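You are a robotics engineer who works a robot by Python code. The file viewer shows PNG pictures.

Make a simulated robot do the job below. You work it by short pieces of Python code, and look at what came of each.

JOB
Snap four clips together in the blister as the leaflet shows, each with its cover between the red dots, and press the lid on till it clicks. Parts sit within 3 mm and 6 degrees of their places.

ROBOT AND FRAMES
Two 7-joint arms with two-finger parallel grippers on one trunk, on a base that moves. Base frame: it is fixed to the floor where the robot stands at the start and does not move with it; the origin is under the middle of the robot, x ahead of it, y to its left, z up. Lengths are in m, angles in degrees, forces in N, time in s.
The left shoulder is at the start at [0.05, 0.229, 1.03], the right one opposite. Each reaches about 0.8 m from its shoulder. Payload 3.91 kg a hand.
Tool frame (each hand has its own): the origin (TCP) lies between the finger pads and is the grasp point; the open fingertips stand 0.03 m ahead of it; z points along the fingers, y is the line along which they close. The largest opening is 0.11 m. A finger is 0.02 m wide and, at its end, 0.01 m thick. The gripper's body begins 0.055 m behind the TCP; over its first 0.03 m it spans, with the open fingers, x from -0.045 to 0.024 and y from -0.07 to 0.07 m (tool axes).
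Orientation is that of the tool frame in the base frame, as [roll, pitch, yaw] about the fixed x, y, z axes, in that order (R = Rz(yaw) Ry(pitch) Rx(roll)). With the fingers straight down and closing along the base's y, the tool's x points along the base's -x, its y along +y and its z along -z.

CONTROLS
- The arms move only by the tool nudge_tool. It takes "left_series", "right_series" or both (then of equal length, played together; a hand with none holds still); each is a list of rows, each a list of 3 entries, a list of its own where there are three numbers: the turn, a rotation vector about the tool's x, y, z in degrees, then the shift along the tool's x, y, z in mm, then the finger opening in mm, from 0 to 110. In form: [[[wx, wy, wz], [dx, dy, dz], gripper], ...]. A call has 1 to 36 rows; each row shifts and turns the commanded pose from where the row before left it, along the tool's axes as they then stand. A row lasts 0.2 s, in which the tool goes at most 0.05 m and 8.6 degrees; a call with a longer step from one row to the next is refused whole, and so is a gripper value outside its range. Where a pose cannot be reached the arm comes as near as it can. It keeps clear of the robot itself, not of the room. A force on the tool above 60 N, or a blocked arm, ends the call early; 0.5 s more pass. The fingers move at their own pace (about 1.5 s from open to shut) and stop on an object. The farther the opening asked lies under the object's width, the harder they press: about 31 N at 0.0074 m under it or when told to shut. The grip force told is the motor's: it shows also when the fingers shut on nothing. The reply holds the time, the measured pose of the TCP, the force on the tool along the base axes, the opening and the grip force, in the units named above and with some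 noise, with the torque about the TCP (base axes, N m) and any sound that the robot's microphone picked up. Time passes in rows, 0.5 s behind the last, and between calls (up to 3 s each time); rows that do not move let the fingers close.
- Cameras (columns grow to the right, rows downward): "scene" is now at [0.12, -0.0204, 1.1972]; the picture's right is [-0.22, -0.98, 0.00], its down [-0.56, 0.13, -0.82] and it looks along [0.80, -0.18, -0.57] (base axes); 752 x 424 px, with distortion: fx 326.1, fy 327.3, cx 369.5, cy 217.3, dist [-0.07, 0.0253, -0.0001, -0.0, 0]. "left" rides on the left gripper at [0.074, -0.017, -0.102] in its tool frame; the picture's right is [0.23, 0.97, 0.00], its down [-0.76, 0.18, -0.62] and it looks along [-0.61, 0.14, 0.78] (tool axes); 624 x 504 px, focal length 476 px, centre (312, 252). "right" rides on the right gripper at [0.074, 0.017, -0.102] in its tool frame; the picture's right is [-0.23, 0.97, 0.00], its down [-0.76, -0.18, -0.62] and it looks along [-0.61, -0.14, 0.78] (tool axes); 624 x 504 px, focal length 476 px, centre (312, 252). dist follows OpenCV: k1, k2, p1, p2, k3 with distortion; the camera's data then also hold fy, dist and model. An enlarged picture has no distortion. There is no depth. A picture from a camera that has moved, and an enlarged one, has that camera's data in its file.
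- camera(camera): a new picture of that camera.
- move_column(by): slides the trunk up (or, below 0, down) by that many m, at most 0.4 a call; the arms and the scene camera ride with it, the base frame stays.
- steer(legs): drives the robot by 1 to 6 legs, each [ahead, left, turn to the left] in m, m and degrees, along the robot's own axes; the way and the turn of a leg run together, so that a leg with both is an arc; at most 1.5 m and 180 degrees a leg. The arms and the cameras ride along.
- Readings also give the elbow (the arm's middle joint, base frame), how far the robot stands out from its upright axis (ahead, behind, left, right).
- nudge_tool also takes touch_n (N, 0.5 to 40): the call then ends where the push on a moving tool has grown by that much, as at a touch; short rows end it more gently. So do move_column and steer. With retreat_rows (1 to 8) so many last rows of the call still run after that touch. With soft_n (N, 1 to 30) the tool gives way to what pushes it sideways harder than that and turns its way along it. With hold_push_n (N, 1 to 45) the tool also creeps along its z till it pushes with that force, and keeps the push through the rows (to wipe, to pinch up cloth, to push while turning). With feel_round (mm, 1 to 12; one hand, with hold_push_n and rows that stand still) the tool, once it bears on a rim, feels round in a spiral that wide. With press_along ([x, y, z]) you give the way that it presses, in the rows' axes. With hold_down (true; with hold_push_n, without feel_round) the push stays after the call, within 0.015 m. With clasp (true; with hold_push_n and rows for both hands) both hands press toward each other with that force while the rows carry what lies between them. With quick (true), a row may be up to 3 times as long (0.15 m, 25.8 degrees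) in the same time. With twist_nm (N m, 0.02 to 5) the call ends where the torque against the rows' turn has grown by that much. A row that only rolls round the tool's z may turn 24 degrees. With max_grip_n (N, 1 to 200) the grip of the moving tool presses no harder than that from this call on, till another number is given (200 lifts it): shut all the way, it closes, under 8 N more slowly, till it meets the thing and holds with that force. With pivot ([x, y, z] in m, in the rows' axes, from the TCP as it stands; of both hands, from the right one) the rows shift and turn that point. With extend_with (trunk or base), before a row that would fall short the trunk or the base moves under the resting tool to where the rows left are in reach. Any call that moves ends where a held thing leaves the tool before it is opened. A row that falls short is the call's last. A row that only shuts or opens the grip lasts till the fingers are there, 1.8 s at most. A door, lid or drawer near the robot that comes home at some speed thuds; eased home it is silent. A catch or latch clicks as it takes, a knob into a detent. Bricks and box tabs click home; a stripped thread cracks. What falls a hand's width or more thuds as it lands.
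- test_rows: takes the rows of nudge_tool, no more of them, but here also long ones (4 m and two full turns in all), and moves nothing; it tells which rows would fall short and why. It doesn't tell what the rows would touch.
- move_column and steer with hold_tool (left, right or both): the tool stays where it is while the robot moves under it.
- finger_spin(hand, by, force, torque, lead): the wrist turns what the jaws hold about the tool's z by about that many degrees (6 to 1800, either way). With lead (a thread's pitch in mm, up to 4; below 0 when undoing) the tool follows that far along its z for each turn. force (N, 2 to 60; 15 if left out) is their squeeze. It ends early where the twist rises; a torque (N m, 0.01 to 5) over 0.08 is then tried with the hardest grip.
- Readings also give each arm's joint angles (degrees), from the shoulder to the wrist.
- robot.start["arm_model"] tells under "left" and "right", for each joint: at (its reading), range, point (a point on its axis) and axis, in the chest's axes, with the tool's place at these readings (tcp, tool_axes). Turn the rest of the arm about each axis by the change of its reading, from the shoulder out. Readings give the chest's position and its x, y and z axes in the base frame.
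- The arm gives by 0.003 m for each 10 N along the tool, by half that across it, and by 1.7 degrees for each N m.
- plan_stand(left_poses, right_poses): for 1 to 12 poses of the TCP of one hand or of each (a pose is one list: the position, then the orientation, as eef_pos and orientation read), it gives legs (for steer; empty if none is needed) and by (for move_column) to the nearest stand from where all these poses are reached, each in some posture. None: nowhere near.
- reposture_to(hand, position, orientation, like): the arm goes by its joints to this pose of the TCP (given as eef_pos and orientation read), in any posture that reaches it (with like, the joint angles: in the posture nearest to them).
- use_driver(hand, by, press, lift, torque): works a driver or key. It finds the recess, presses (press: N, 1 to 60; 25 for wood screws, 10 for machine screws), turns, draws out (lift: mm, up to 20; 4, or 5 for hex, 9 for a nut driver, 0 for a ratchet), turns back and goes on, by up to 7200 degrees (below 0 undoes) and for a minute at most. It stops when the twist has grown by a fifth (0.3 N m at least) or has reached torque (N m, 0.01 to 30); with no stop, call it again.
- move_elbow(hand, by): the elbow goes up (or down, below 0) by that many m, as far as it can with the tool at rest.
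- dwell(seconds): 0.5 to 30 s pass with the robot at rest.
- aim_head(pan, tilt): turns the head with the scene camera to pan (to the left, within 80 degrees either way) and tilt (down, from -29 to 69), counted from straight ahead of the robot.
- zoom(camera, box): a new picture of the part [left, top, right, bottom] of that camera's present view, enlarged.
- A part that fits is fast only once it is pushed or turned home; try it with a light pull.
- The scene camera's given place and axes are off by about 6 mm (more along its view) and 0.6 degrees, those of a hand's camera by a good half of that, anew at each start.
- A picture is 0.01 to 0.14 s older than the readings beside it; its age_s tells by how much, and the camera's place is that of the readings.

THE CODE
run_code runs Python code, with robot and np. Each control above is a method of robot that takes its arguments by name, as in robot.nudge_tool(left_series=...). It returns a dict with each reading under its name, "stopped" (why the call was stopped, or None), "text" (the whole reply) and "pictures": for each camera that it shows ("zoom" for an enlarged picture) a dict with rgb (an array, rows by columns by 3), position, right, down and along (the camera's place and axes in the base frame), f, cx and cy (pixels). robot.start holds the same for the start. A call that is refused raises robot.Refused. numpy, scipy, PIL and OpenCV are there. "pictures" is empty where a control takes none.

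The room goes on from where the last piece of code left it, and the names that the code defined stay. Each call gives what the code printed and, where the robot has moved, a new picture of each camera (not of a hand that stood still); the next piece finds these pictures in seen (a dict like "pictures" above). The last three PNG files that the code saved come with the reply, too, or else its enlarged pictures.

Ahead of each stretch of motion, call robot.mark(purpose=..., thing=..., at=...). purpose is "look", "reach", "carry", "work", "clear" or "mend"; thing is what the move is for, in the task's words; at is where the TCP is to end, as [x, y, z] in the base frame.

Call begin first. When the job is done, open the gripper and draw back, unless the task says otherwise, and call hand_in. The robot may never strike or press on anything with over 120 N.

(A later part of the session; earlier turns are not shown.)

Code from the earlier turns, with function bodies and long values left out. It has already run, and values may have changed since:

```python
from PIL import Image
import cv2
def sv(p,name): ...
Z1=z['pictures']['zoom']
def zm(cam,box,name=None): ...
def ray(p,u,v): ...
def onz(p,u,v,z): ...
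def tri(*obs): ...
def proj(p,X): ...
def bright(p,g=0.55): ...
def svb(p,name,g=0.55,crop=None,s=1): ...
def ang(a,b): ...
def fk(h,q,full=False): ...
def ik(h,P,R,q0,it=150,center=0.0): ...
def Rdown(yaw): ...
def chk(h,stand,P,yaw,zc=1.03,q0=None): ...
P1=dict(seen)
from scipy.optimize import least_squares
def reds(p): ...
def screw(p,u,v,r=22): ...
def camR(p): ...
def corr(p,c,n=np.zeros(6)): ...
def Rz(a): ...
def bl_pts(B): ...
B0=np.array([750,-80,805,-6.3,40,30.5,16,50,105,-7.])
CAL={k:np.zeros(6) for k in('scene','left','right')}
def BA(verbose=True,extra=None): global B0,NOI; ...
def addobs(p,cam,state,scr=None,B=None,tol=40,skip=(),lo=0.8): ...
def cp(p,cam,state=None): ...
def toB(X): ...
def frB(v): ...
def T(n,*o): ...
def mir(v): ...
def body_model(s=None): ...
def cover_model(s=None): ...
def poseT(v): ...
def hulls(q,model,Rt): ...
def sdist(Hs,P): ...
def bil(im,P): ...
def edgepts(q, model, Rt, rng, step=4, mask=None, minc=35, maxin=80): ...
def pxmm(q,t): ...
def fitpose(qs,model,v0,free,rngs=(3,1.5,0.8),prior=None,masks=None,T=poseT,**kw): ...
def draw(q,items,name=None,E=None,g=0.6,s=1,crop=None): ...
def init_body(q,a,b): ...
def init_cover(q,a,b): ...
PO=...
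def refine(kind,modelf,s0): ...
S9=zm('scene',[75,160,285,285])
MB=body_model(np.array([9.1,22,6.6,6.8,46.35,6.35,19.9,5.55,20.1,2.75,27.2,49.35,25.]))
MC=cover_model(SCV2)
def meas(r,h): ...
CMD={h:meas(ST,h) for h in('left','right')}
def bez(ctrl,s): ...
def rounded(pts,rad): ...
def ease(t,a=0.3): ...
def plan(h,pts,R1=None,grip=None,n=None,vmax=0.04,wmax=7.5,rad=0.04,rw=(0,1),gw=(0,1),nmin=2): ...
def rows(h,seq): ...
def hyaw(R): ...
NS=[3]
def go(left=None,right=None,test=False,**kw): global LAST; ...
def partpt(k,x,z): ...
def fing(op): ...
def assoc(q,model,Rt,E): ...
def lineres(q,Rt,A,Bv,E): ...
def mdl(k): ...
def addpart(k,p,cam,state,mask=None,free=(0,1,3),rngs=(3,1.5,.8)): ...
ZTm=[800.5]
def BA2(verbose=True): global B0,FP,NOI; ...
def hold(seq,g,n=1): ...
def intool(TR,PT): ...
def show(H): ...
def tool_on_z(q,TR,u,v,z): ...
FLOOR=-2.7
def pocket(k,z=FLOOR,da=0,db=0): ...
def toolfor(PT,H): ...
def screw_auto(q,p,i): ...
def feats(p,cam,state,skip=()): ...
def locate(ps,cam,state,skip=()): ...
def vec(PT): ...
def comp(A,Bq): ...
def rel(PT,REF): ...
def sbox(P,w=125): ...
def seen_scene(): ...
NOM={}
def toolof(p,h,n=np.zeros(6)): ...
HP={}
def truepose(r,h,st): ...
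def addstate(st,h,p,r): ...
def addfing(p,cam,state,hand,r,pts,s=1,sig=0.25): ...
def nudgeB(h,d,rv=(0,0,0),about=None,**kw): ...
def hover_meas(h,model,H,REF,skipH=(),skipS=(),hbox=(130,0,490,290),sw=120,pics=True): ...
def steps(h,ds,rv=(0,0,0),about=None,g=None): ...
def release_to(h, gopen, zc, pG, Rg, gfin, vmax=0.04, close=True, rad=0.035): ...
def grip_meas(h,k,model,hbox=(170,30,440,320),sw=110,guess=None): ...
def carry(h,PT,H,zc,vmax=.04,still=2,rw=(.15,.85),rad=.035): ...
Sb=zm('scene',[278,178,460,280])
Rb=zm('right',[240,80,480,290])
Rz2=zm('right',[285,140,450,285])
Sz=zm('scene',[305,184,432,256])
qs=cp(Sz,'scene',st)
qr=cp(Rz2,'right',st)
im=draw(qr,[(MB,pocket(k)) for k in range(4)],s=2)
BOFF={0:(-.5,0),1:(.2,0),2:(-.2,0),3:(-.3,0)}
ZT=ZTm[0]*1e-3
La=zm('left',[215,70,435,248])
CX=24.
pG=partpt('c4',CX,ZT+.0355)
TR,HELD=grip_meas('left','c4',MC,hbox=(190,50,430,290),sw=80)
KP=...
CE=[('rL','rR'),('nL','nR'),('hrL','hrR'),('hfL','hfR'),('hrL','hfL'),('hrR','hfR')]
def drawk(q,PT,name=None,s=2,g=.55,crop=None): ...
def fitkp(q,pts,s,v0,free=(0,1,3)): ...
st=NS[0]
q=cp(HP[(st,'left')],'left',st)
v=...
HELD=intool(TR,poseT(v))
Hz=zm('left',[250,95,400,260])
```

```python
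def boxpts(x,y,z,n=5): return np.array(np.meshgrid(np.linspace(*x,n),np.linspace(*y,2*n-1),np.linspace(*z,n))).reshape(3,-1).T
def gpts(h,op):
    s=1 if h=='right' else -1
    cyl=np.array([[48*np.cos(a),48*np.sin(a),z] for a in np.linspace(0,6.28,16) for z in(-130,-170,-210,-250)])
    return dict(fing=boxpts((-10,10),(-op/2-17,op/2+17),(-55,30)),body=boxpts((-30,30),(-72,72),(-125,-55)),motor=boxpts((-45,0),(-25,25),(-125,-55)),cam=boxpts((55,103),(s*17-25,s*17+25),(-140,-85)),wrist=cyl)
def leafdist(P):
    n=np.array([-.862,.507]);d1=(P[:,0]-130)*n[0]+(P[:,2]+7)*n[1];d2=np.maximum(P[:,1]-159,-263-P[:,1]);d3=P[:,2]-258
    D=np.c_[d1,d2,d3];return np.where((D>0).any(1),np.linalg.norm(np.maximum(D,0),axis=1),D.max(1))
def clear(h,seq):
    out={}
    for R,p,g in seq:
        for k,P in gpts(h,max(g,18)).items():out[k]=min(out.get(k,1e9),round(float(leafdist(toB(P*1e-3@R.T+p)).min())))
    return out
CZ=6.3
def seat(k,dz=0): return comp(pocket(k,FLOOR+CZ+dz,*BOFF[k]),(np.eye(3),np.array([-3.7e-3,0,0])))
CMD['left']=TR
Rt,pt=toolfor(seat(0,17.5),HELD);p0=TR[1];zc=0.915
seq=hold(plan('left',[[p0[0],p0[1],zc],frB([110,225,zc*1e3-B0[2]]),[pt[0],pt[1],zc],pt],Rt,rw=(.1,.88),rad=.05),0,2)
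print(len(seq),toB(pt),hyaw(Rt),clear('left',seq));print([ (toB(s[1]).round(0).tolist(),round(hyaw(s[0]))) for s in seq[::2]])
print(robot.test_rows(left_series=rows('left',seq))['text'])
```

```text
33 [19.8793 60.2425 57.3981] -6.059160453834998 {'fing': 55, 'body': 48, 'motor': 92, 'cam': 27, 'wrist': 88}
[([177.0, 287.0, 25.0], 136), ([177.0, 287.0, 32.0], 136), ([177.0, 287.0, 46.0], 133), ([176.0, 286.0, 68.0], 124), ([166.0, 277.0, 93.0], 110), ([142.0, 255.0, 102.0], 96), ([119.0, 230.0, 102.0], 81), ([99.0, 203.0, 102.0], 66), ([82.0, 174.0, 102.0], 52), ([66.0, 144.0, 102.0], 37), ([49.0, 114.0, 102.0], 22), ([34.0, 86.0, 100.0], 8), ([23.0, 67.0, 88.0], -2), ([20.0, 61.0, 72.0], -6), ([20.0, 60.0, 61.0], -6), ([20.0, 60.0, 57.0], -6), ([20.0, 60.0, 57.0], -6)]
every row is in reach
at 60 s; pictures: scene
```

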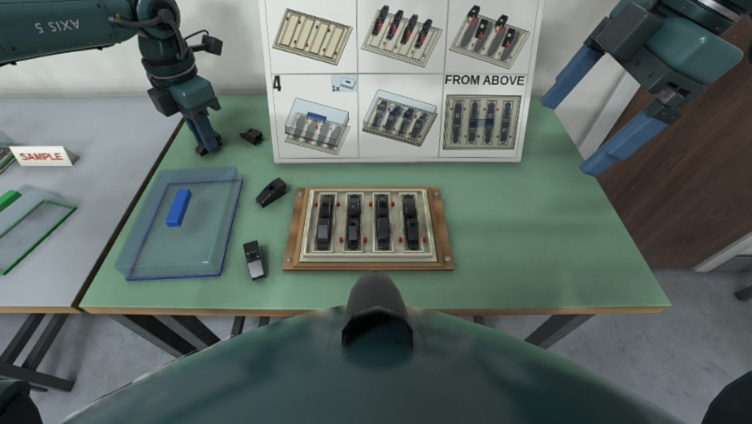

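```python
def cover_meas(k,H,skipH=(),pics=True,side=True):
    h='left';st=NS[0];REF=seat(k)
    Hz=zm(h,(150,20,480,300));Hf=robot.camera(camera=h)['pictures'][h];Sb=zm('scene',[278,178,460,280])
    locate([Hf,Hz],h,st,skipH);locate([Sb],'scene',st);addstate(st,h,Hz,LAST)
    TR=truepose(LAST,h,st);PT=comp(TR,H);c=PT[1]+PT[0]@[0.024,0,.004]
    print('tool',TR[1],'from cmd',((TR[1]-CMD[h][1])*1e3@Rz(B0[3])).round(2));print('predicted',rel(PT,REF).round(2))
    Sz=zm('scene',sbox(c,100));Rb=zm('right',[240,80,480,290]);locate([Rb],'right',st)
    u,v=proj(cp(Rb,'right',st),c);u=(u-Rb['cx'])/Rb['f']*475.7+312;v=(v-Rb['cy'])/Rb['f']*475.7+252
    Rz_=zm('right',[u-55,v-50,u+55,v+39]);qs=[cp(Hz,h,st),cp(Sz,'scene',st),cp(Rz_,'right',st)]
    if pics:
        bodyT=pocket(k,FLOOR,*BOFF[k])
        for q,n,s in zip(qs,'abc',(1.5,1.4,1.5)):
            im=drawk(q,PT,s=s)
            for hh in hulls(q,[MB[i] for i in(1,3,4,5)],bodyT):cv2.polylines(im,[np.int32(((hh+.5)*s-.5)*16)],True,(255,80,255),1,cv2.LINE_AA,4)
            Image.fromarray(im[::-1,::-1] if n=='c' else im).save(n+'.png')
    return TR,PT,qs
robot.mark(purpose='carry',thing='first cover to the body in the first pocket',at=pt.tolist())
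r=go(left=seq)
TR,PT,qs=cover_meas(0,HELD)
```

```text
t 67.1 rows 33 stopped: None ["left joints allow a turn about the tool's z of: [70.0, -300.0]"]
left pos [ 0.7714 -0.0231  0.8694] err mm [-0.3 -1.5 -0.9] rot err [-0.08 -0.07  0.06] F [0.7, -0.1, 0.7] T [0.01, -0.01, 0.0] open 0.0175 31.4 q [104.8, 26.9, -100.8, 108.2, -78.9, 82.0, -100.4]
  left [4] [0.]
 noise [ 0.07 -0.19  0.1  -0.02 -0.01 -0.01]
  scene [2, 3, 4, 5, 6, 7, 8, 9, 10, 11] [0.04 0.06 0.07 0.11 0.09 0.03 0.05 0.05 0.07 0.16]
 noise [ 0.03 -0.29 -0.    0.02 -0.    0.03]
tool [ 0.7716 -0.0225  0.8695] from cmd [ 0.02 -0.86 -0.83]
predicted [ 0.11 -0.98 16.61 -0.23 -0.14 -0.06]
  right [9, 11] [0.02 0.02]
 noise [ 0.49  0.46  0.1   0.06 -0.1  -0.01]
at 67 s; pictures: scene, left, a.png, b.png, c.png
```

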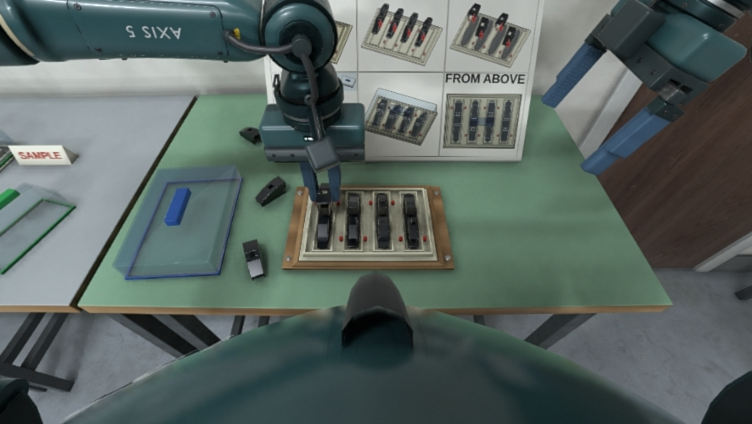

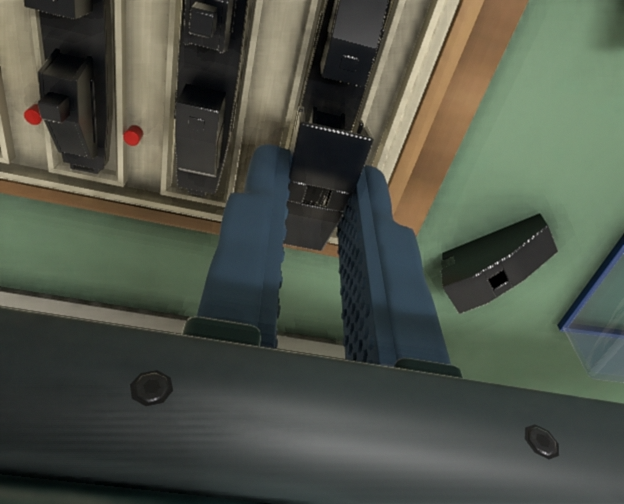

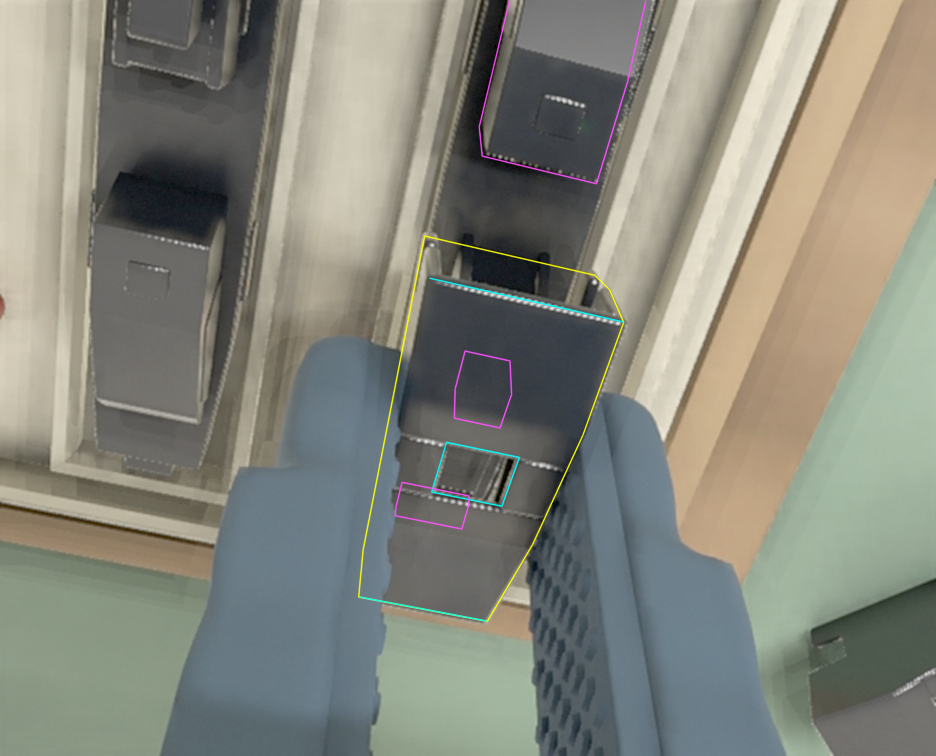

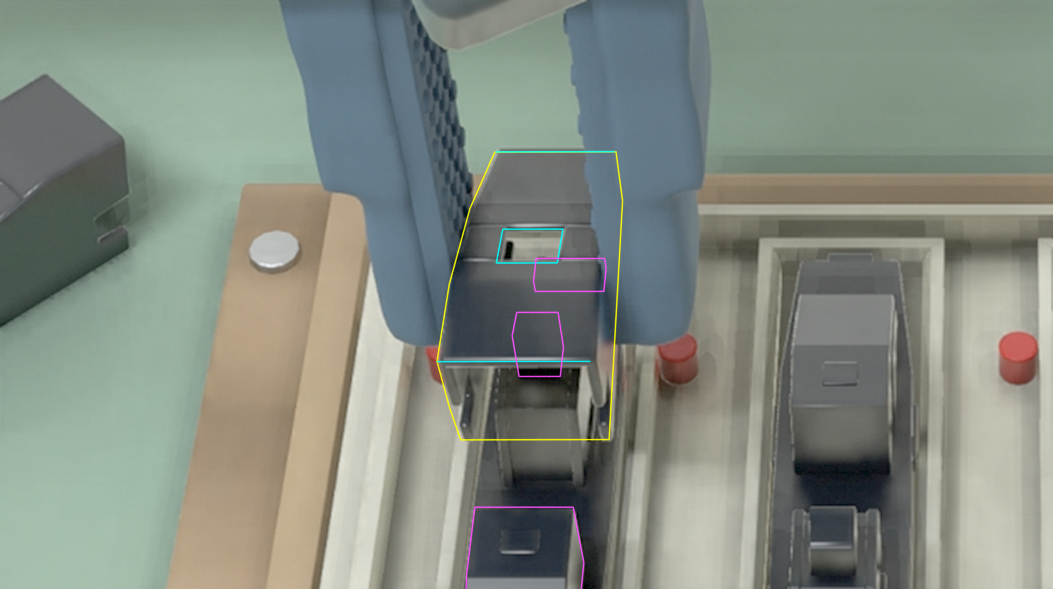

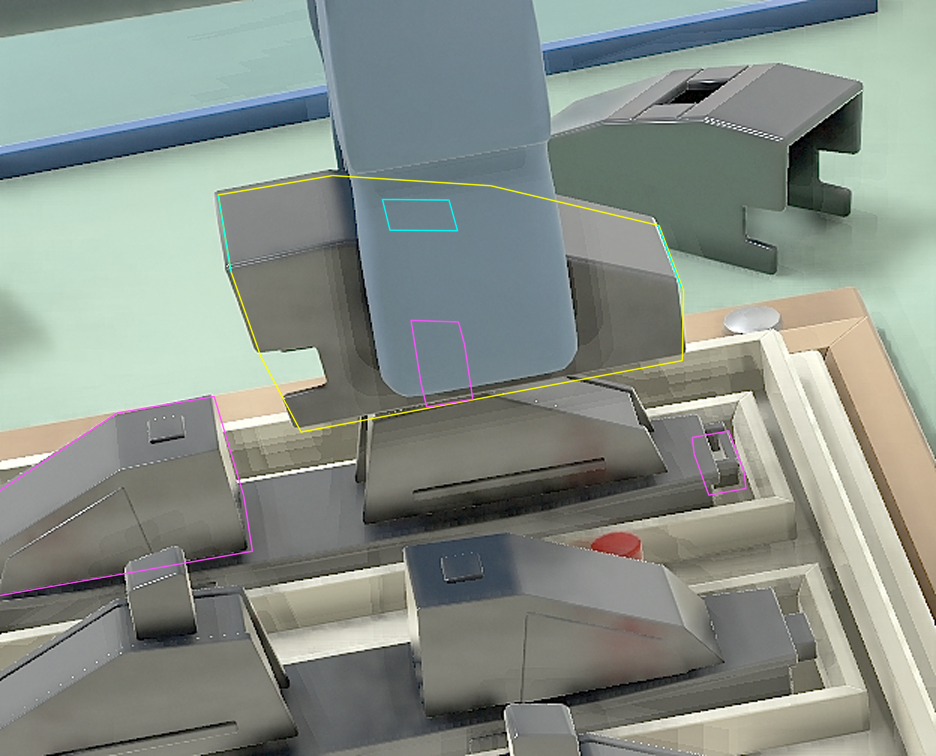

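```python
robot.mark(purpose='carry',thing='first cover onto its body',at=toolfor(seat(0),HELD)[1].tolist())
r=go(left=steps('left',[(-.1,1.0,-2),(0,0,-3),(0,0,-3),(0,0,-2.5),(0,0,-2),(0,0,-1.5),(0,0,-1.5),(0,0,-1.5),(0,0,-1),(0,0,-1),(0,0,-1)],(.2,.1,0),PT[1]+PT[0]@[.024,0,0]),touch_n=5)
TR,PT,qs=cover_meas(0,HELD)
```

```text
t 69.9 rows 11 stopped: stopped in row 11 (left hand): the force on the tool changed by as much as was asked; the commanded pose now lies on the row's line, as far along as the tool got ["left joints allow a turn about the tool's z of: [70.0, -300.0]", 'heard: snap', "stopped in row 11 (left hand): the force on the tool changed by as much as was asked; the commanded pose now lies on the row's line, as far along as the tool got"]
left pos [ 0.7727 -0.0223  0.8542] err mm [ 1.  -1.6  3.9] rot err [ 0.01 -0.18  0.06] F [0.1, 0.4, 0.8] T [0.02, 0.02, 0.0] open 0.0175 31.4 q [103.1, 26.4, -102.0, 108.0, -80.8, 81.0, -100.0]
  left [4] [0.02]
 noise [-1.05 -0.1  -0.46  0.    0.08 -0.03]
  scene [2, 3, 4, 5, 6, 7, 8, 9, 10, 11] [0.03 0.05 0.02 0.08 0.09 0.02 0.07 0.02 0.04 0.14]
 noise [ 0.03 -0.09  0.    0.01  0.01  0.01]
tool [ 0.7724 -0.0225  0.8527] from cmd [ 0.87 -1.63  2.39]
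predicted [ 0.79 -0.58 -0.08  0.25  0.06 -0.03]
  right [9, 11] [0.02 0.02]
 noise [ 0.51  0.51  0.01  0.06 -0.1  -0.01]
at 70 s; pictures: scene, left, a.png, b.png, c.png
```

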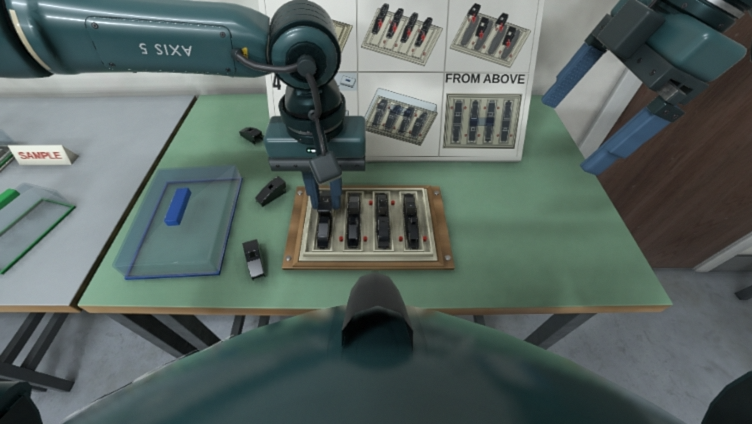

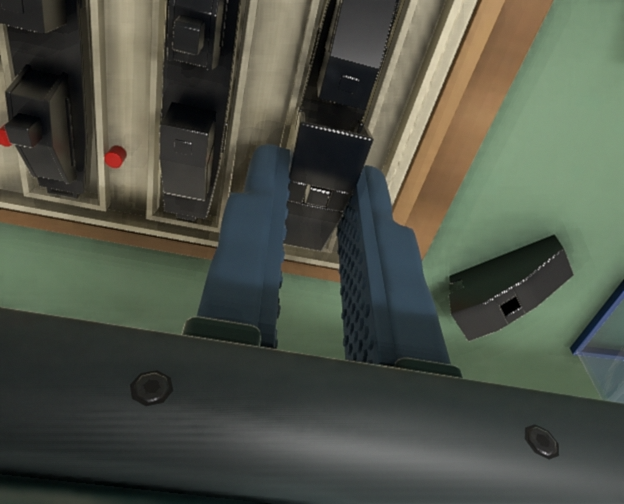

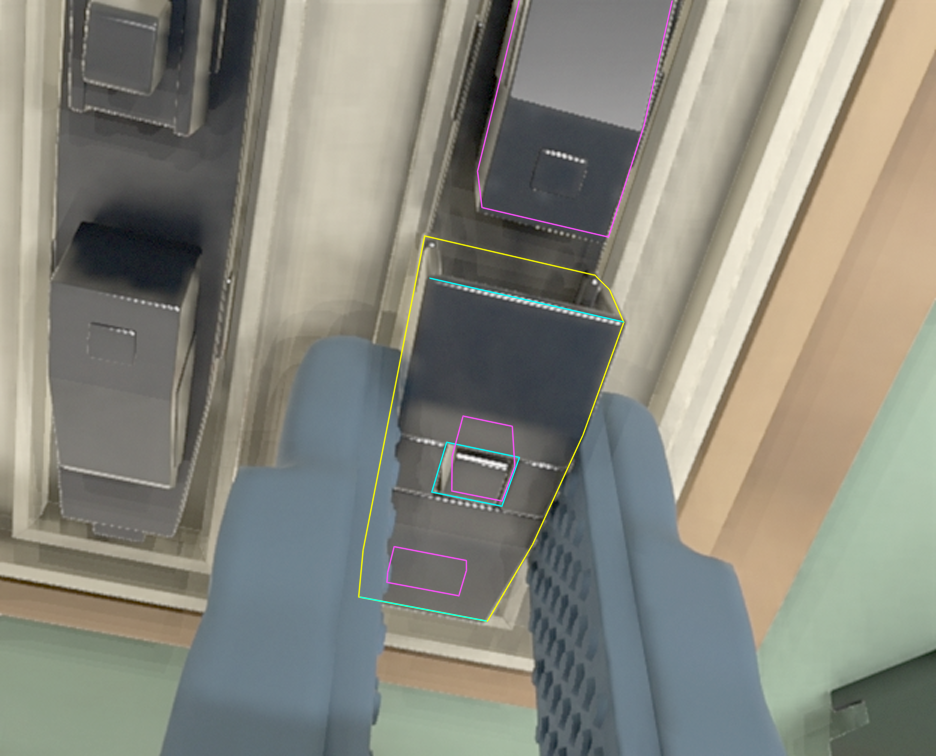

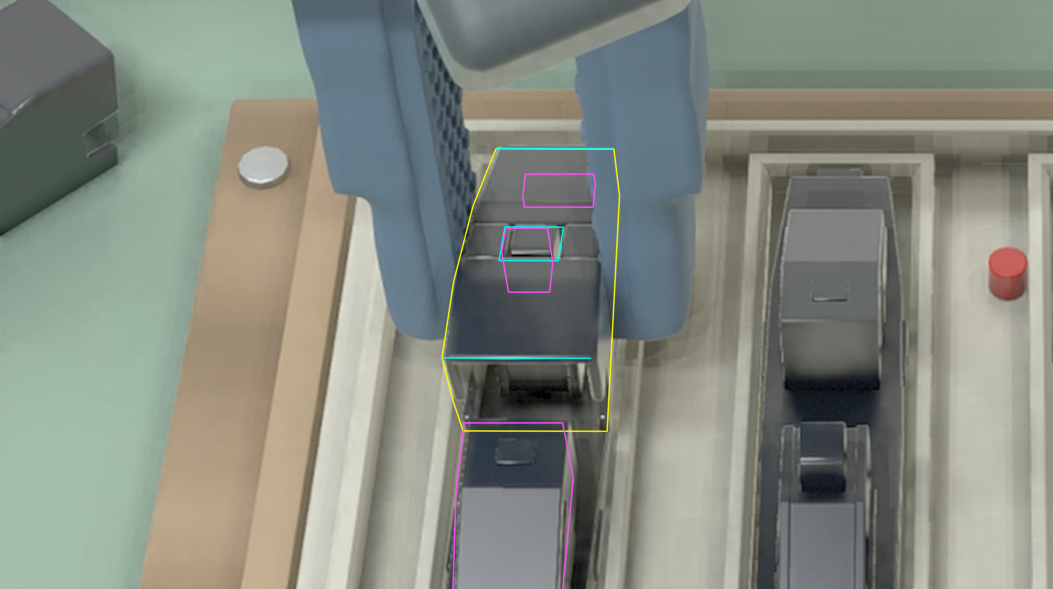

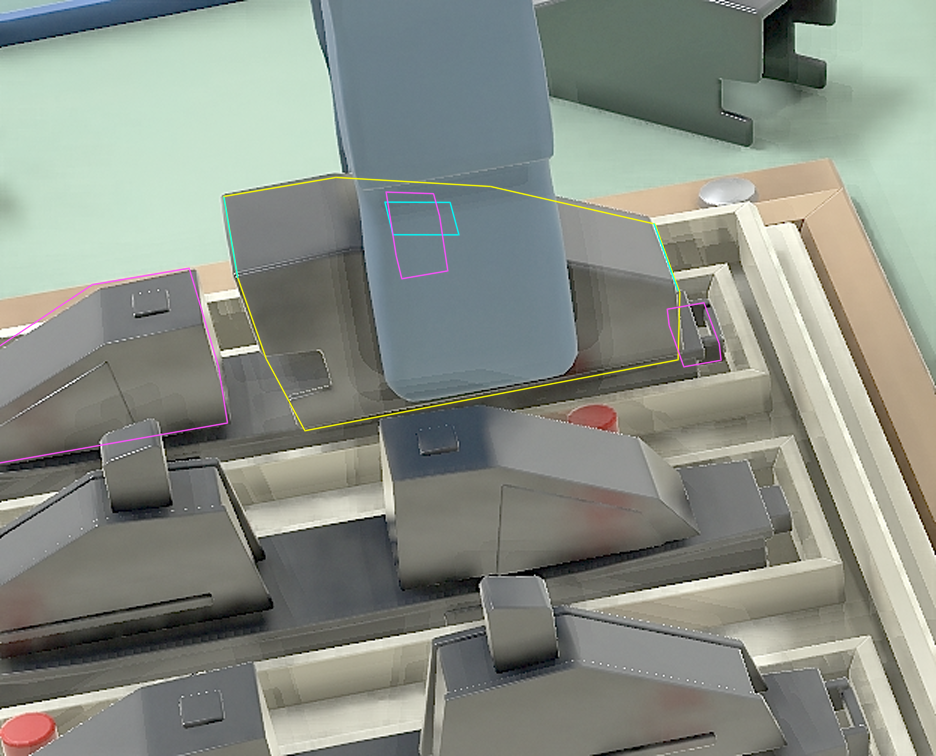

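```python
def press(h,n=14,depth=7):
    r=go(**{h:steps(h,[(0,0,-1)]*depth)},touch_n=n);return r
def pulltest(k,H,TR):
    CMD['left']=TR
    robot.mark(purpose='work',thing='press the cover home and try it with a light pull',at=TR[1].tolist())
    r=press('left');A=zm('left',(150,20,480,300));pa=np.array(r['left_eef_pos'])
    CMD['left']=(TR[0],TR[1].copy())
    r=go(left=steps('left',[(0,0,1.5),(0,0,1.5),(0,0,0)]));Bz=zm('left',(150,20,480,300));print('rise',(np.array(r['left_eef_pos'])-pa)*1e3)
    Image.fromarray(np.hstack([bright(A),bright(Bz)])).save('a.png')
    return r
r=pulltest(0,HELD,TR)
```

```text
t 72.0 rows 7 stopped: stopped in row 7 (left hand): the force on the tool changed by as much as was asked; the commanded pose now lies on the row's line, as far along as the tool got ["left joints allow a turn about the tool's z of: [70.0, -300.0]", "stopped in row 7 (left hand): the force on the tool changed by as much as was asked; the commanded pose now lies on the row's line, as far along as the tool got"]
left pos [ 0.772  -0.0225  0.8535] err mm [-0.4 -0.   7.8] rot err [-0.14 -0.12  0.19] F [0.3, 0.1, 2.8] T [0.01, 0.07, 0.0] open 0.0175 31.2 q [103.0, 26.6, -101.9, 107.9, -80.9, 81.0, -100.1]
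t 72.8 rows 3 stopped: None ["left joints allow a turn about the tool's z of: [70.0, -300.0]"]
left pos [ 0.7712 -0.0219  0.8553] err mm [-1.2  0.6 -0.4] rot err [-0.04 -0.13  0.19] F [-0.5, -0.1, -0.1] T [0.03, -0.02, -0.03] open 0.0175 30.7 q [103.2, 26.7, -101.7, 108.1, -80.7, 81.3, -100.0]
rise [-0.8  0.6  1.8]
at 73 s; pictures: scene, a.png
```

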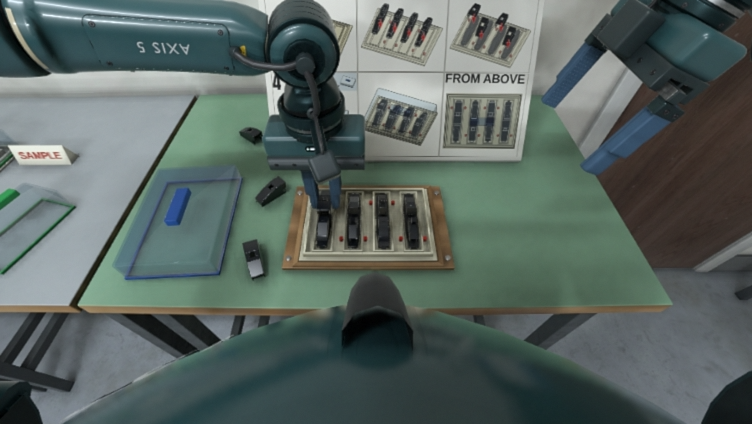

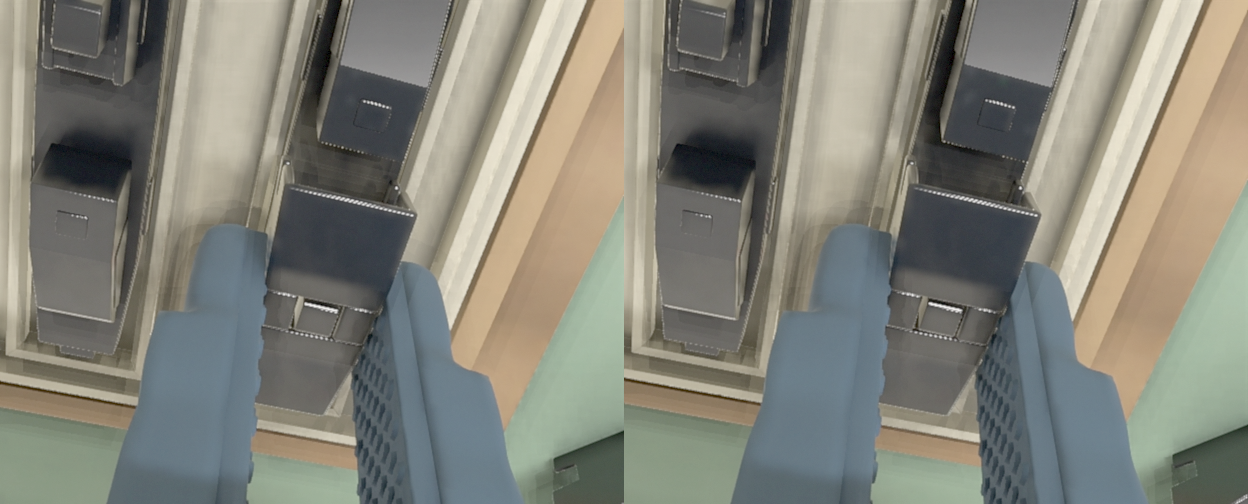

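```python
def sidebox(q): 
    s=q['f']/475.7;l=312-(q['cx']+.5)/s;t=252-(q['cy']+.5)/s;return [round(l),round(t),round(l+624/s),round(t+504/s)]
bx=sidebox(qs[2]);print(bx)
N2=zm('right',bx);print(N2['f'],qs[2]['f'],N2['cx'],qs[2]['cx'],N2['cy'],qs[2]['cy'])
a=bright(qs[2])[::-1,::-1];b=bright(N2)[::-1,::-1]
im=np.vstack([a[100:340],b[100:340]]);Image.fromarray(cv2.resize(im,None,fx=2,fy=2,interpolation=cv2.INTER_CUBIC)).save('a.png')
d=np.dstack([a[...,1],b[...,1],b[...,1]]);Image.fromarray(cv2.resize(d,None,fx=1.8,fy=1.8,interpolation=cv2.INTER_CUBIC)).save('b.png')
```

```text
[305, 212, 415, 301]
2694.0 2694.0 40.2 39.7 226.5 226.0
at 73 s; pictures: a.png, b.png
```

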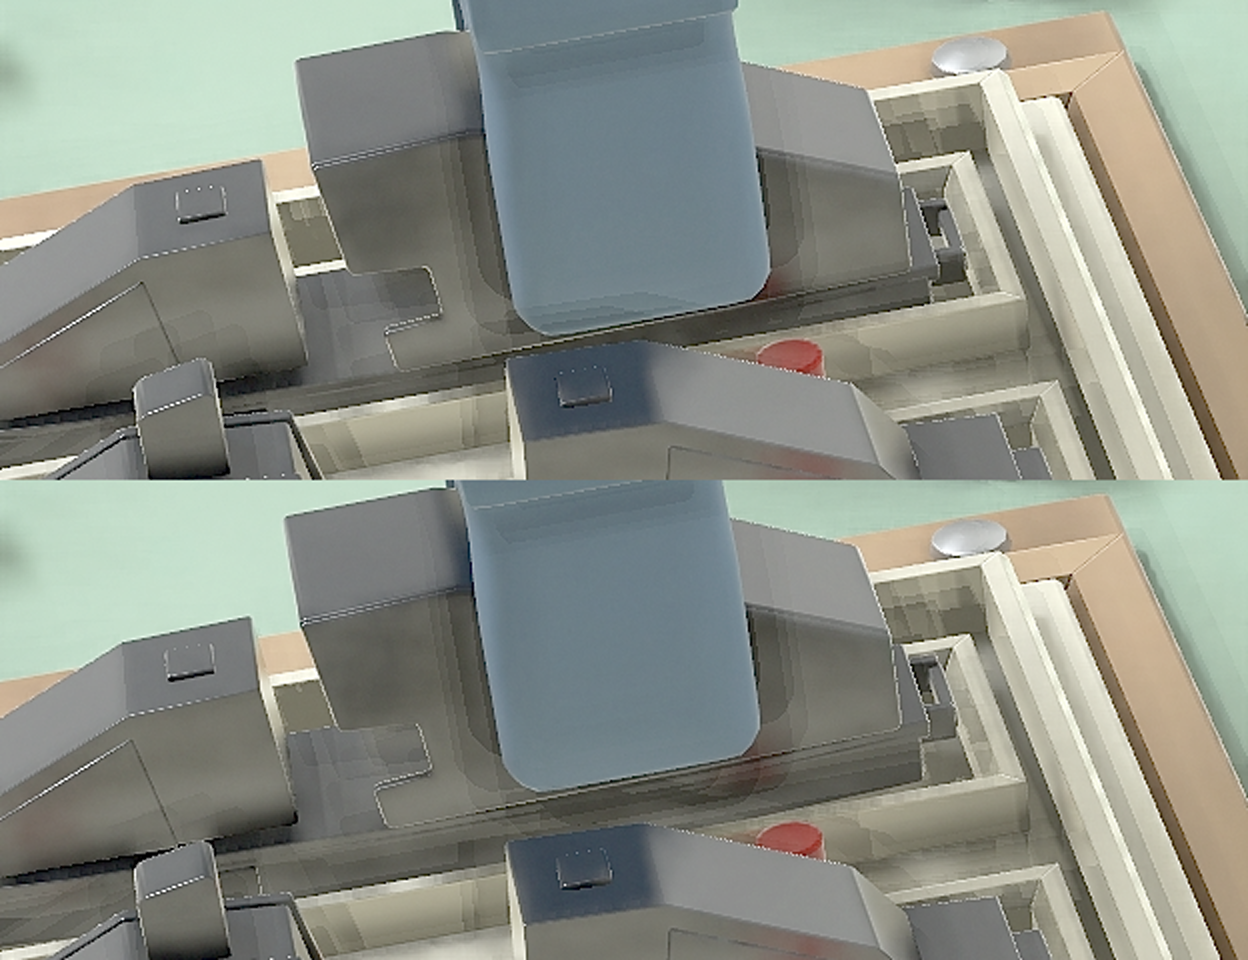

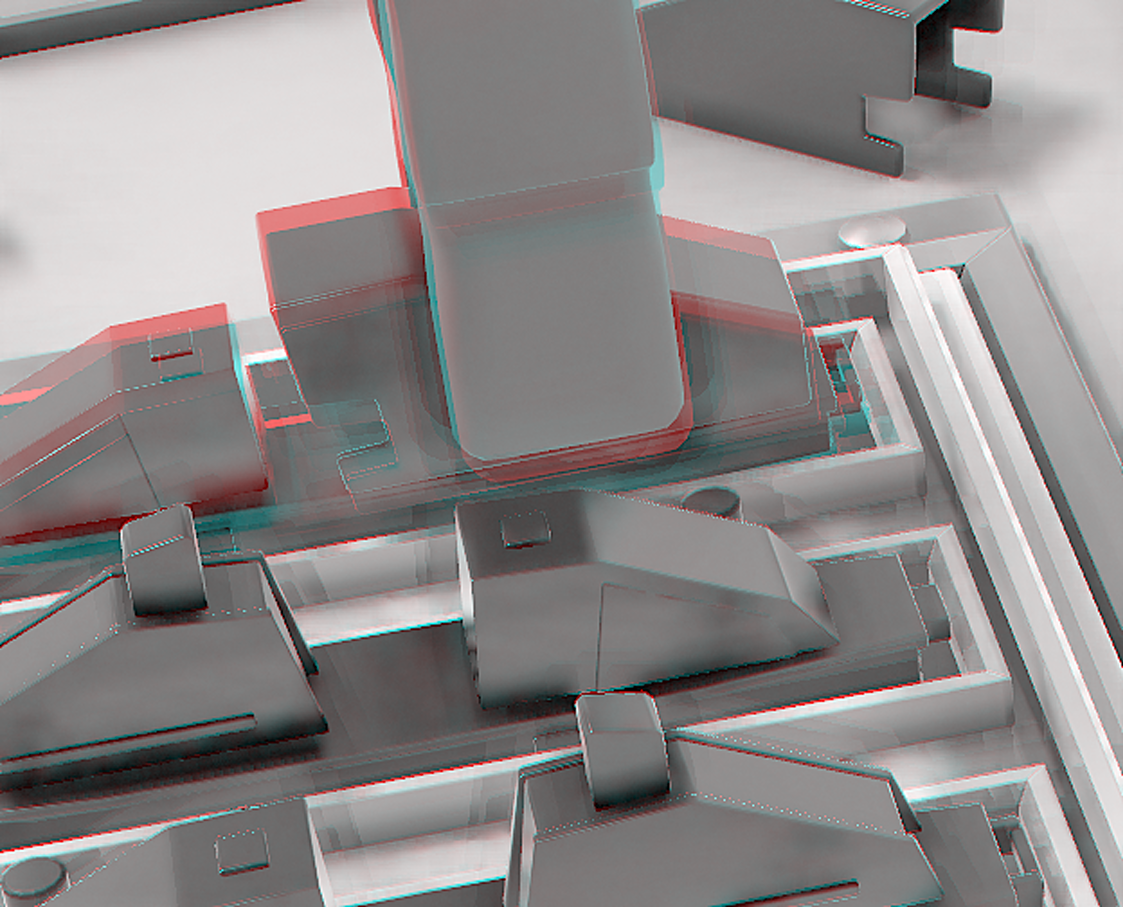

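```python
st=NS[0];Sh=zm('scene',[225,0,425,230]);Sr=zm('scene',[520,0,752,190]);Sl=zm('scene',[190,0,330,180])
def GB(h):
    s=1 if h=='right' else -1
    return dict(rail=((-18,22),(-70,70),(-80,-55)),house=((-28,28),(-70,70),(-112,-78)),motor=((-45,-15),(-24,24),(-100,-55)))
def drawbox(im,q,TR,b,s,col=(255,255,0),M=np.eye(3),o=np.zeros(3)):
    V=np.array([[x,y,z] for x in b[0] for y in b[1] for z in b[2]])@M.T+o;uv=proj(q,V*1e-3@TR[0].T+TR[1])*s
    for i in range(8):
        for d in(1,2,4):
            if not i&d:cv2.line(im,tuple(np.int32(uv[i])),tuple(np.int32(uv[i+d])),col,1,cv2.LINE_AA)
for p,h,n in((Sh,'left','a.png'),(Sr,'right','b.png')):
    q=cp(p,'scene');im=draw(q,[],s=1.8,g=.7);TRh=meas(LAST,h)
    for k,b in GB(h).items():drawbox(im,q,TRh,b,1.8)
    s=1 if h=='right' else -1
    drawbox(im,q,TRh,((s*9-21,s*9+21),(-21,21),(-25,0)),1.8,(0,255,255),NOM[h][0],NOM[h][1]*1e3)
    Image.fromarray(im).save(n)
q=cp(P1['left'],'left',2);q0=cp(Z1,'scene',0)
# left edge of the leaflet: plane through the head camera's view, cut by the left camera's rays
o,d1=ray(q0,137,408);_,d2=ray(q0,107,28);n=np.cross(d1,d2)
for uv in((297,160),(285,255),(273,345)):
    o2,d=ray(q,*uv);print(toB(o2+d*((o-o2)@n)/(d@n)).round(1))
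print(toB(partpt('c3',24,ZT)),PO['c3'])
svb(Sl,'c.png',.8,s=1.5)
```

```text
[127.8 158.1  -1.5]
[184.1 161.4  60.9]
[229.9 163.4 119.9]
[200.8126 214.5326 -12.6205] [951.3689  95.2718 800.3073  46.4214   0.       0.    ]
at 73 s; pictures: a.png, b.png, c.png
```

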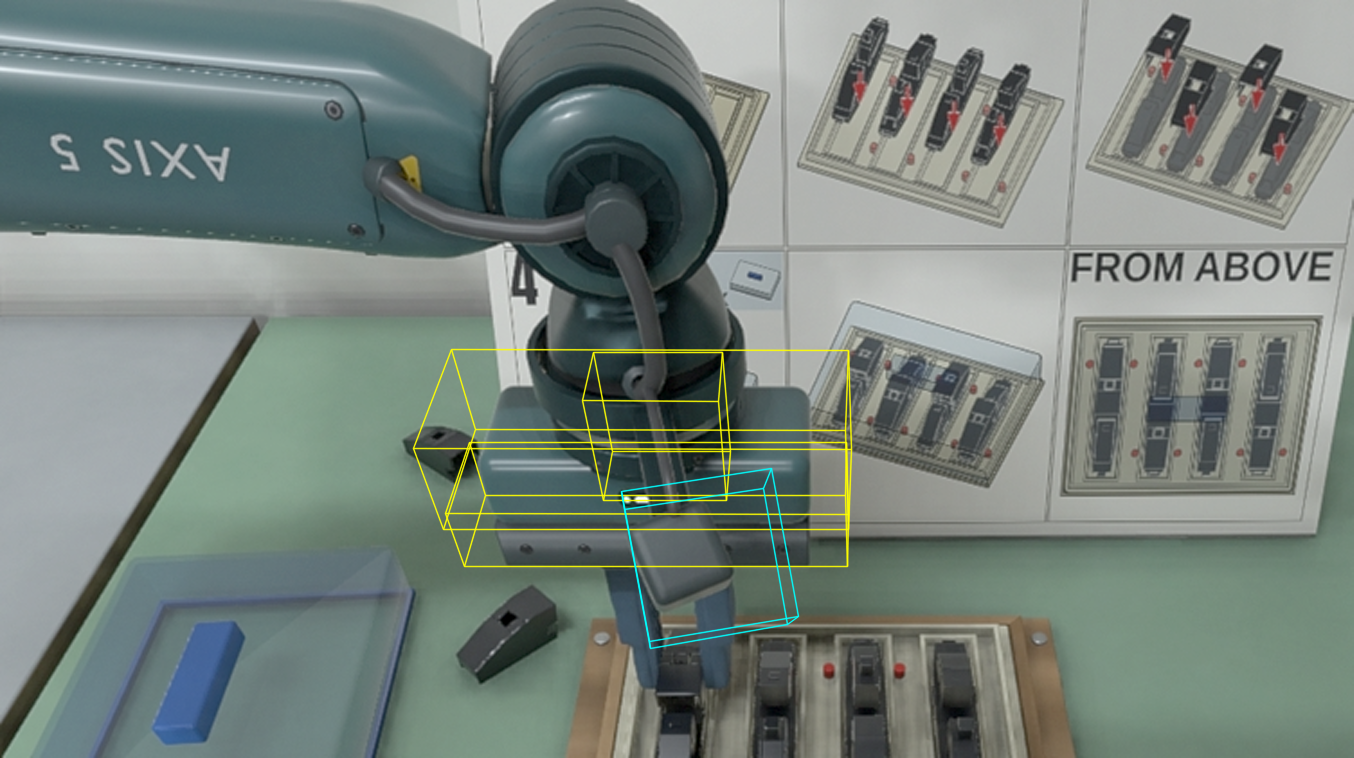

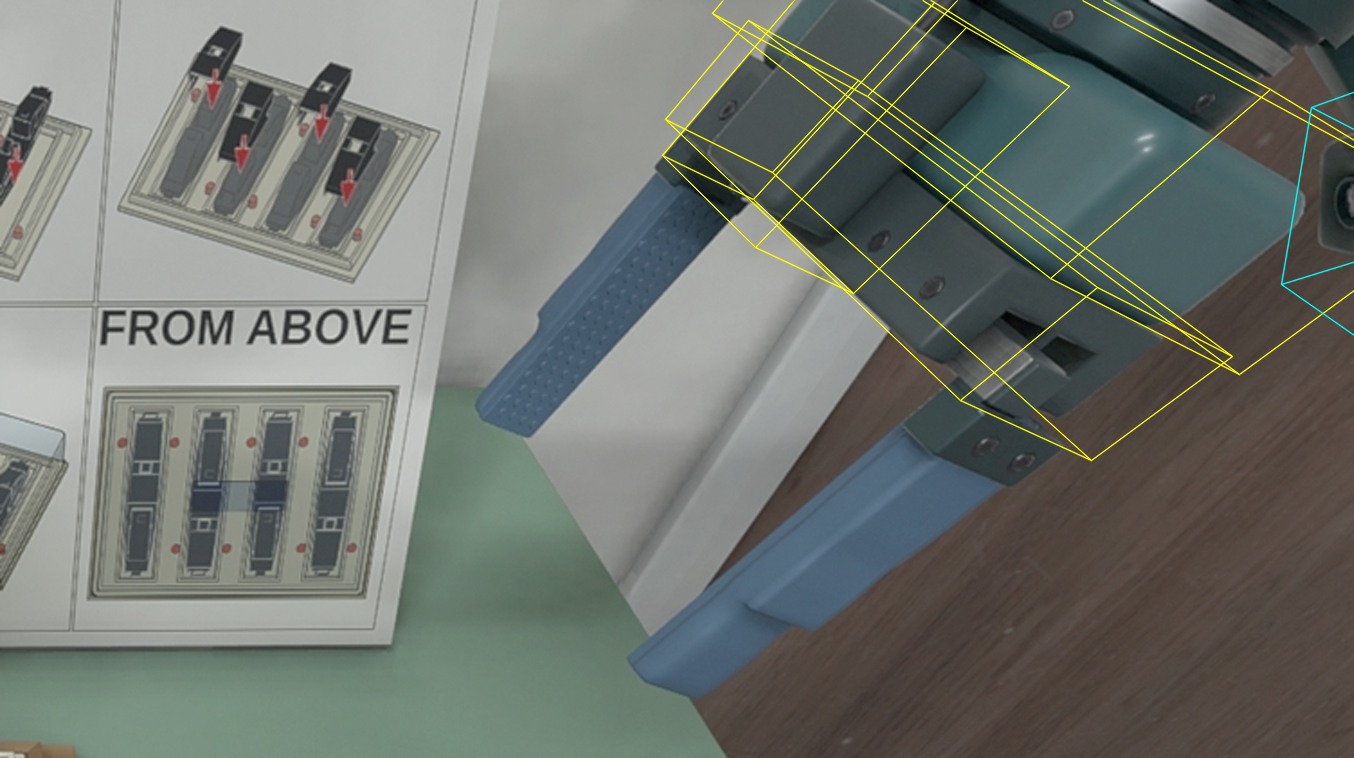

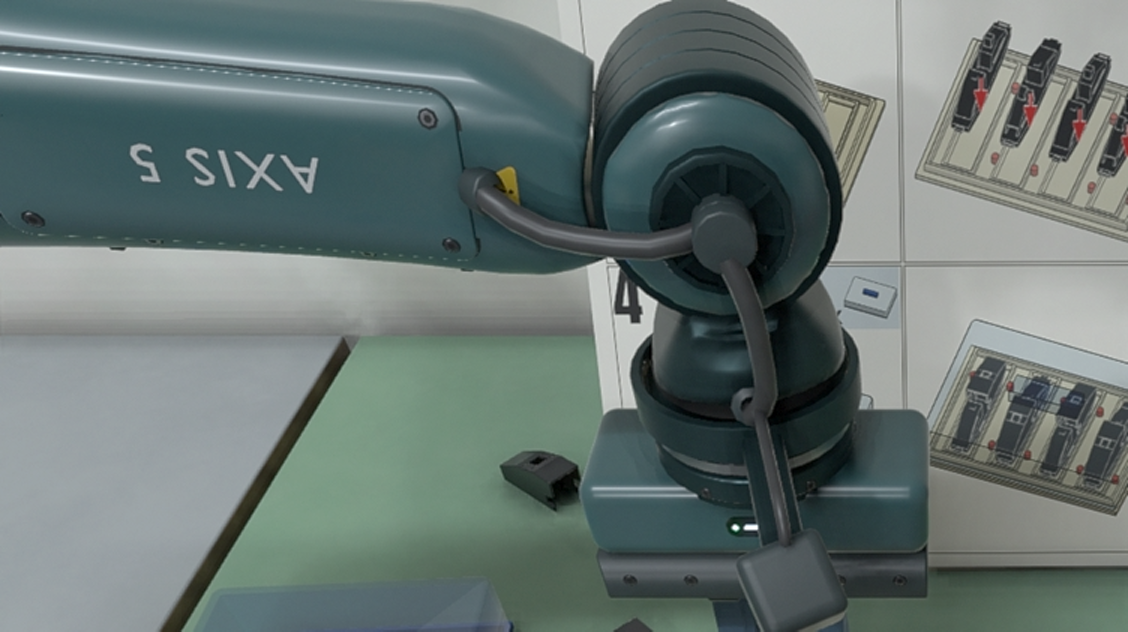

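```python
T('digit 4',(cp(Z1,'scene',0),146,252),(cp(P1['scene'],'scene',2),278,83),(cp(P1['left'],'left',2),258,293))
s9=cp(S9,'scene',2)
for uv in((197,404),(523,383),(599,70),(341,82)):print('lid',toB(onz(s9,*uv,ZT)).round(1))
robot.mark(purpose='carry',thing='first clip back onto the pocket floor',at=TR[1].tolist())
r=go(left=steps('left',[(0,0,-1)]*6),touch_n=4)
TR,PT,qs=cover_meas(0,HELD,pics=False)
if abs(rel(PT,seat(0))[2])<1.2:
    CMD['left']=TR
    pG=partpt('c1',CX,ZT+.0355)
    s0,s1=release_to('left',27,0.897,pG,Rdown(PO['c1'][3]+180),30,vmax=.04)
    robot.mark(purpose='clear',thing='first clip',at=CMD['left'][1].tolist())
    r=go(left=s0)
    robot.mark(purpose='reach',thing='second cover',at=pG.tolist())
    r=go(left=hold(hold(s1,30,1),0))
    TR,HELD=grip_meas('left','c1',MC,hbox=(215,40,415,260),sw=80)
```

```text
digit 4 [197.3 143.1  98.5] [0.27, 1.13, 1.1]
lid [-89.9 318.6 -12.6]
lid [-80.7 192.9 -12.6]
lid [ 95.4 205.1 -12.6]
lid [ 86.9 331.5 -12.6]
t 74.6 rows 6 stopped: stopped in row 6 (left hand): the force on the tool changed by as much as was asked; the commanded pose now lies on the row's line, as far along as the tool got ["left joints allow a turn about the tool's z of: [70.0, -300.0]", "stopped in row 6 (left hand): the force on the tool changed by as much as was asked; the commanded pose now lies on the row's line, as far along as the tool got"]
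left pos [ 0.773  -0.0218  0.8533] err mm [0.6 0.7 3.6] rot err [-0.04 -0.13  0.09] F [0.2, -0.2, 0.3] T [0.01, 0.05, -0.01] open 0.0175 31.1 q [102.9, 26.6, -101.8, 108.1, -81.0, 81.1, -100.0]
  left [4] [0.01]
 noise [-0.8  -1.21 -0.04 -0.06  0.05 -0.05]
  scene [2, 3, 4, 5, 6, 7, 8, 9, 10, 11] [0.04 0.02 0.03 0.03 0.1  0.03 0.03 0.02 0.01 0.06]
 noise [ 0.11  0.07 -0.02 -0.01  0.02  0.  ]
tool [ 0.7722 -0.0217  0.8531] from cmd [-0.3   0.76  3.43]
predicted [ 0.5   0.18  0.34  0.23  0.04 -0.07]
  right [9, 11] [0.02 0.02]
 noise [ 0.49  0.41  0.12  0.06 -0.1  -0.01]
t 75.2 rows 1 stopped: None ["left joints allow a turn about the tool's z of: [70.0, -300.0]"]
left pos [ 0.773  -0.0218  0.8533] err mm [ 0.8 -0.1  0.2] rot err [-0.01 -0.12  0.13] F [-0.4, -1.2, -0.4] T [-0.02, -0.01, -0.02] open 0.0273 0.1 q [102.9, 26.6, -101.8, 108.1, -81.0, 81.1, -100.0]
t 77.8 rows 10 stopped: None ["left joints allow a turn about the tool's z of: [90.0, -250.0]"]
left pos [0.6962 0.0752 0.8351] err mm [-1.7  0.3 -0.7] rot err [-0.22  0.05  0.25] F [0.3, 0.2, 1.2] T [0.0, 0.03, -0.04] open 0.0173 31.5 q [104.3, 47.2, -105.4, 133.3, -86.2, 79.8, -74.1]
  scene [1, 2, 3, 4, 5, 6, 7, 8, 9, 10, 11] [0.04 0.03 0.04 0.07 0.02 0.1  0.02 0.1  0.03 0.04 0.08]
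 noise [ 0.07  0.21 -0.02 -0.03  0.01  0.02]
hand  [ 0.6   0.94 -0.02 -1.06] 100 0.449
in tool [-25.98  -0.08  35.14] [179.92  -0.07   1.27]
scene [-2.1   5.68 -0.02  7.34] 71 0.342
tool [0.6966 0.0754 0.8355] from cmd [-1.28  0.47 -0.32]
at 78 s; pictures: scene, left, a.png, b.png
```

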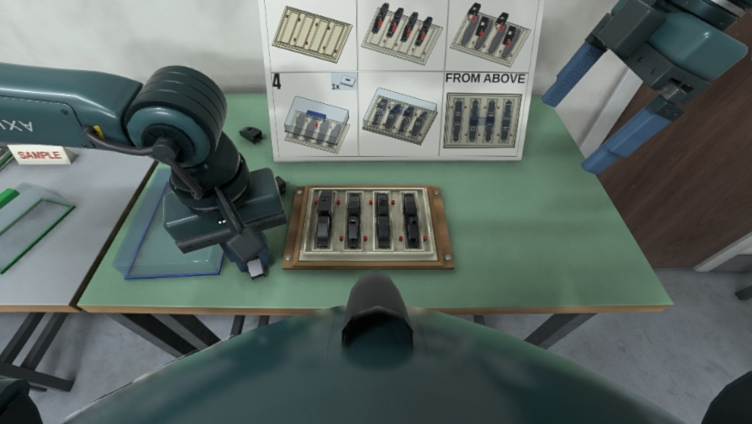

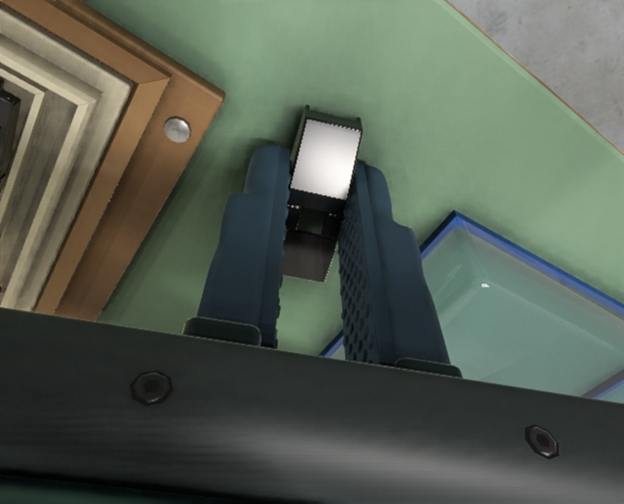

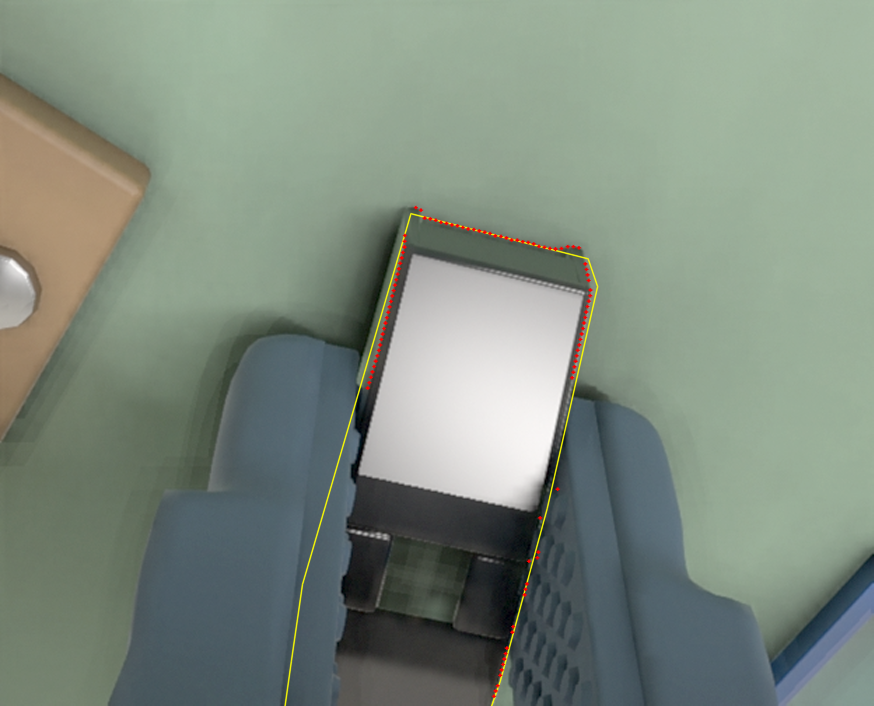

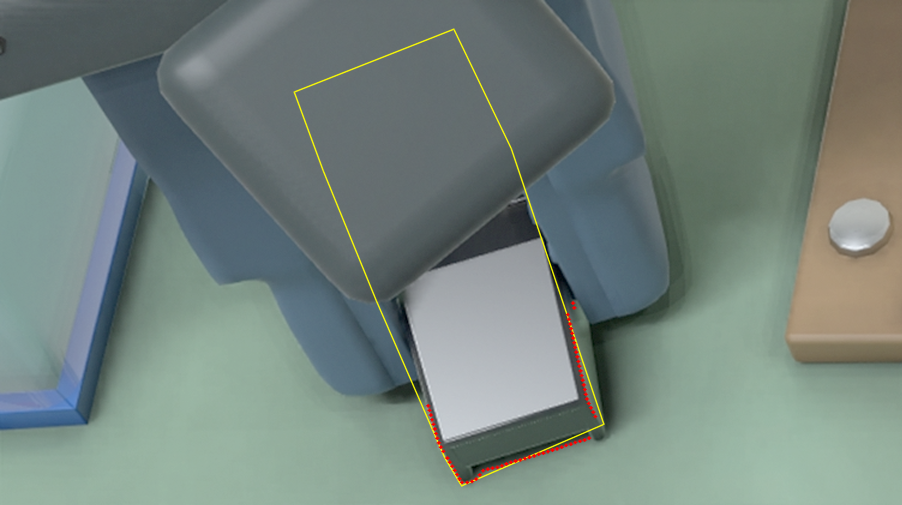

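```python
st=NS[0];q=cp(HP[(st,'left')],'left',st)
v=fitkp(q,dict(nL=(407,251),nR=(591,292),hfL=(391,537),hfR=(470,555),hrL=(377,611),hrR=(454,627)),1.4,vec(comp(TR,HELD)))
HELD=intool(TR,poseT(v));print(show(HELD),(v-PO['c1']).round(2))
Hz=zm('left',[240,95,400,290]);drawk(cp(Hz,'left',st),poseT(v),'a.png');
```

```text
res [ 0.07 -0.18 -0.37  0.07  0.04  0.16  0.49  0.11 -0.4  -0.12  0.07 -0.06]
(array([-26.62,  -0.14,  35.14]), array([179.92,  -0.07,   0.71])) [ 1.23  1.04 -0.02 -0.5   0.    0.  ]
at 78 s; pictures: a.png
```

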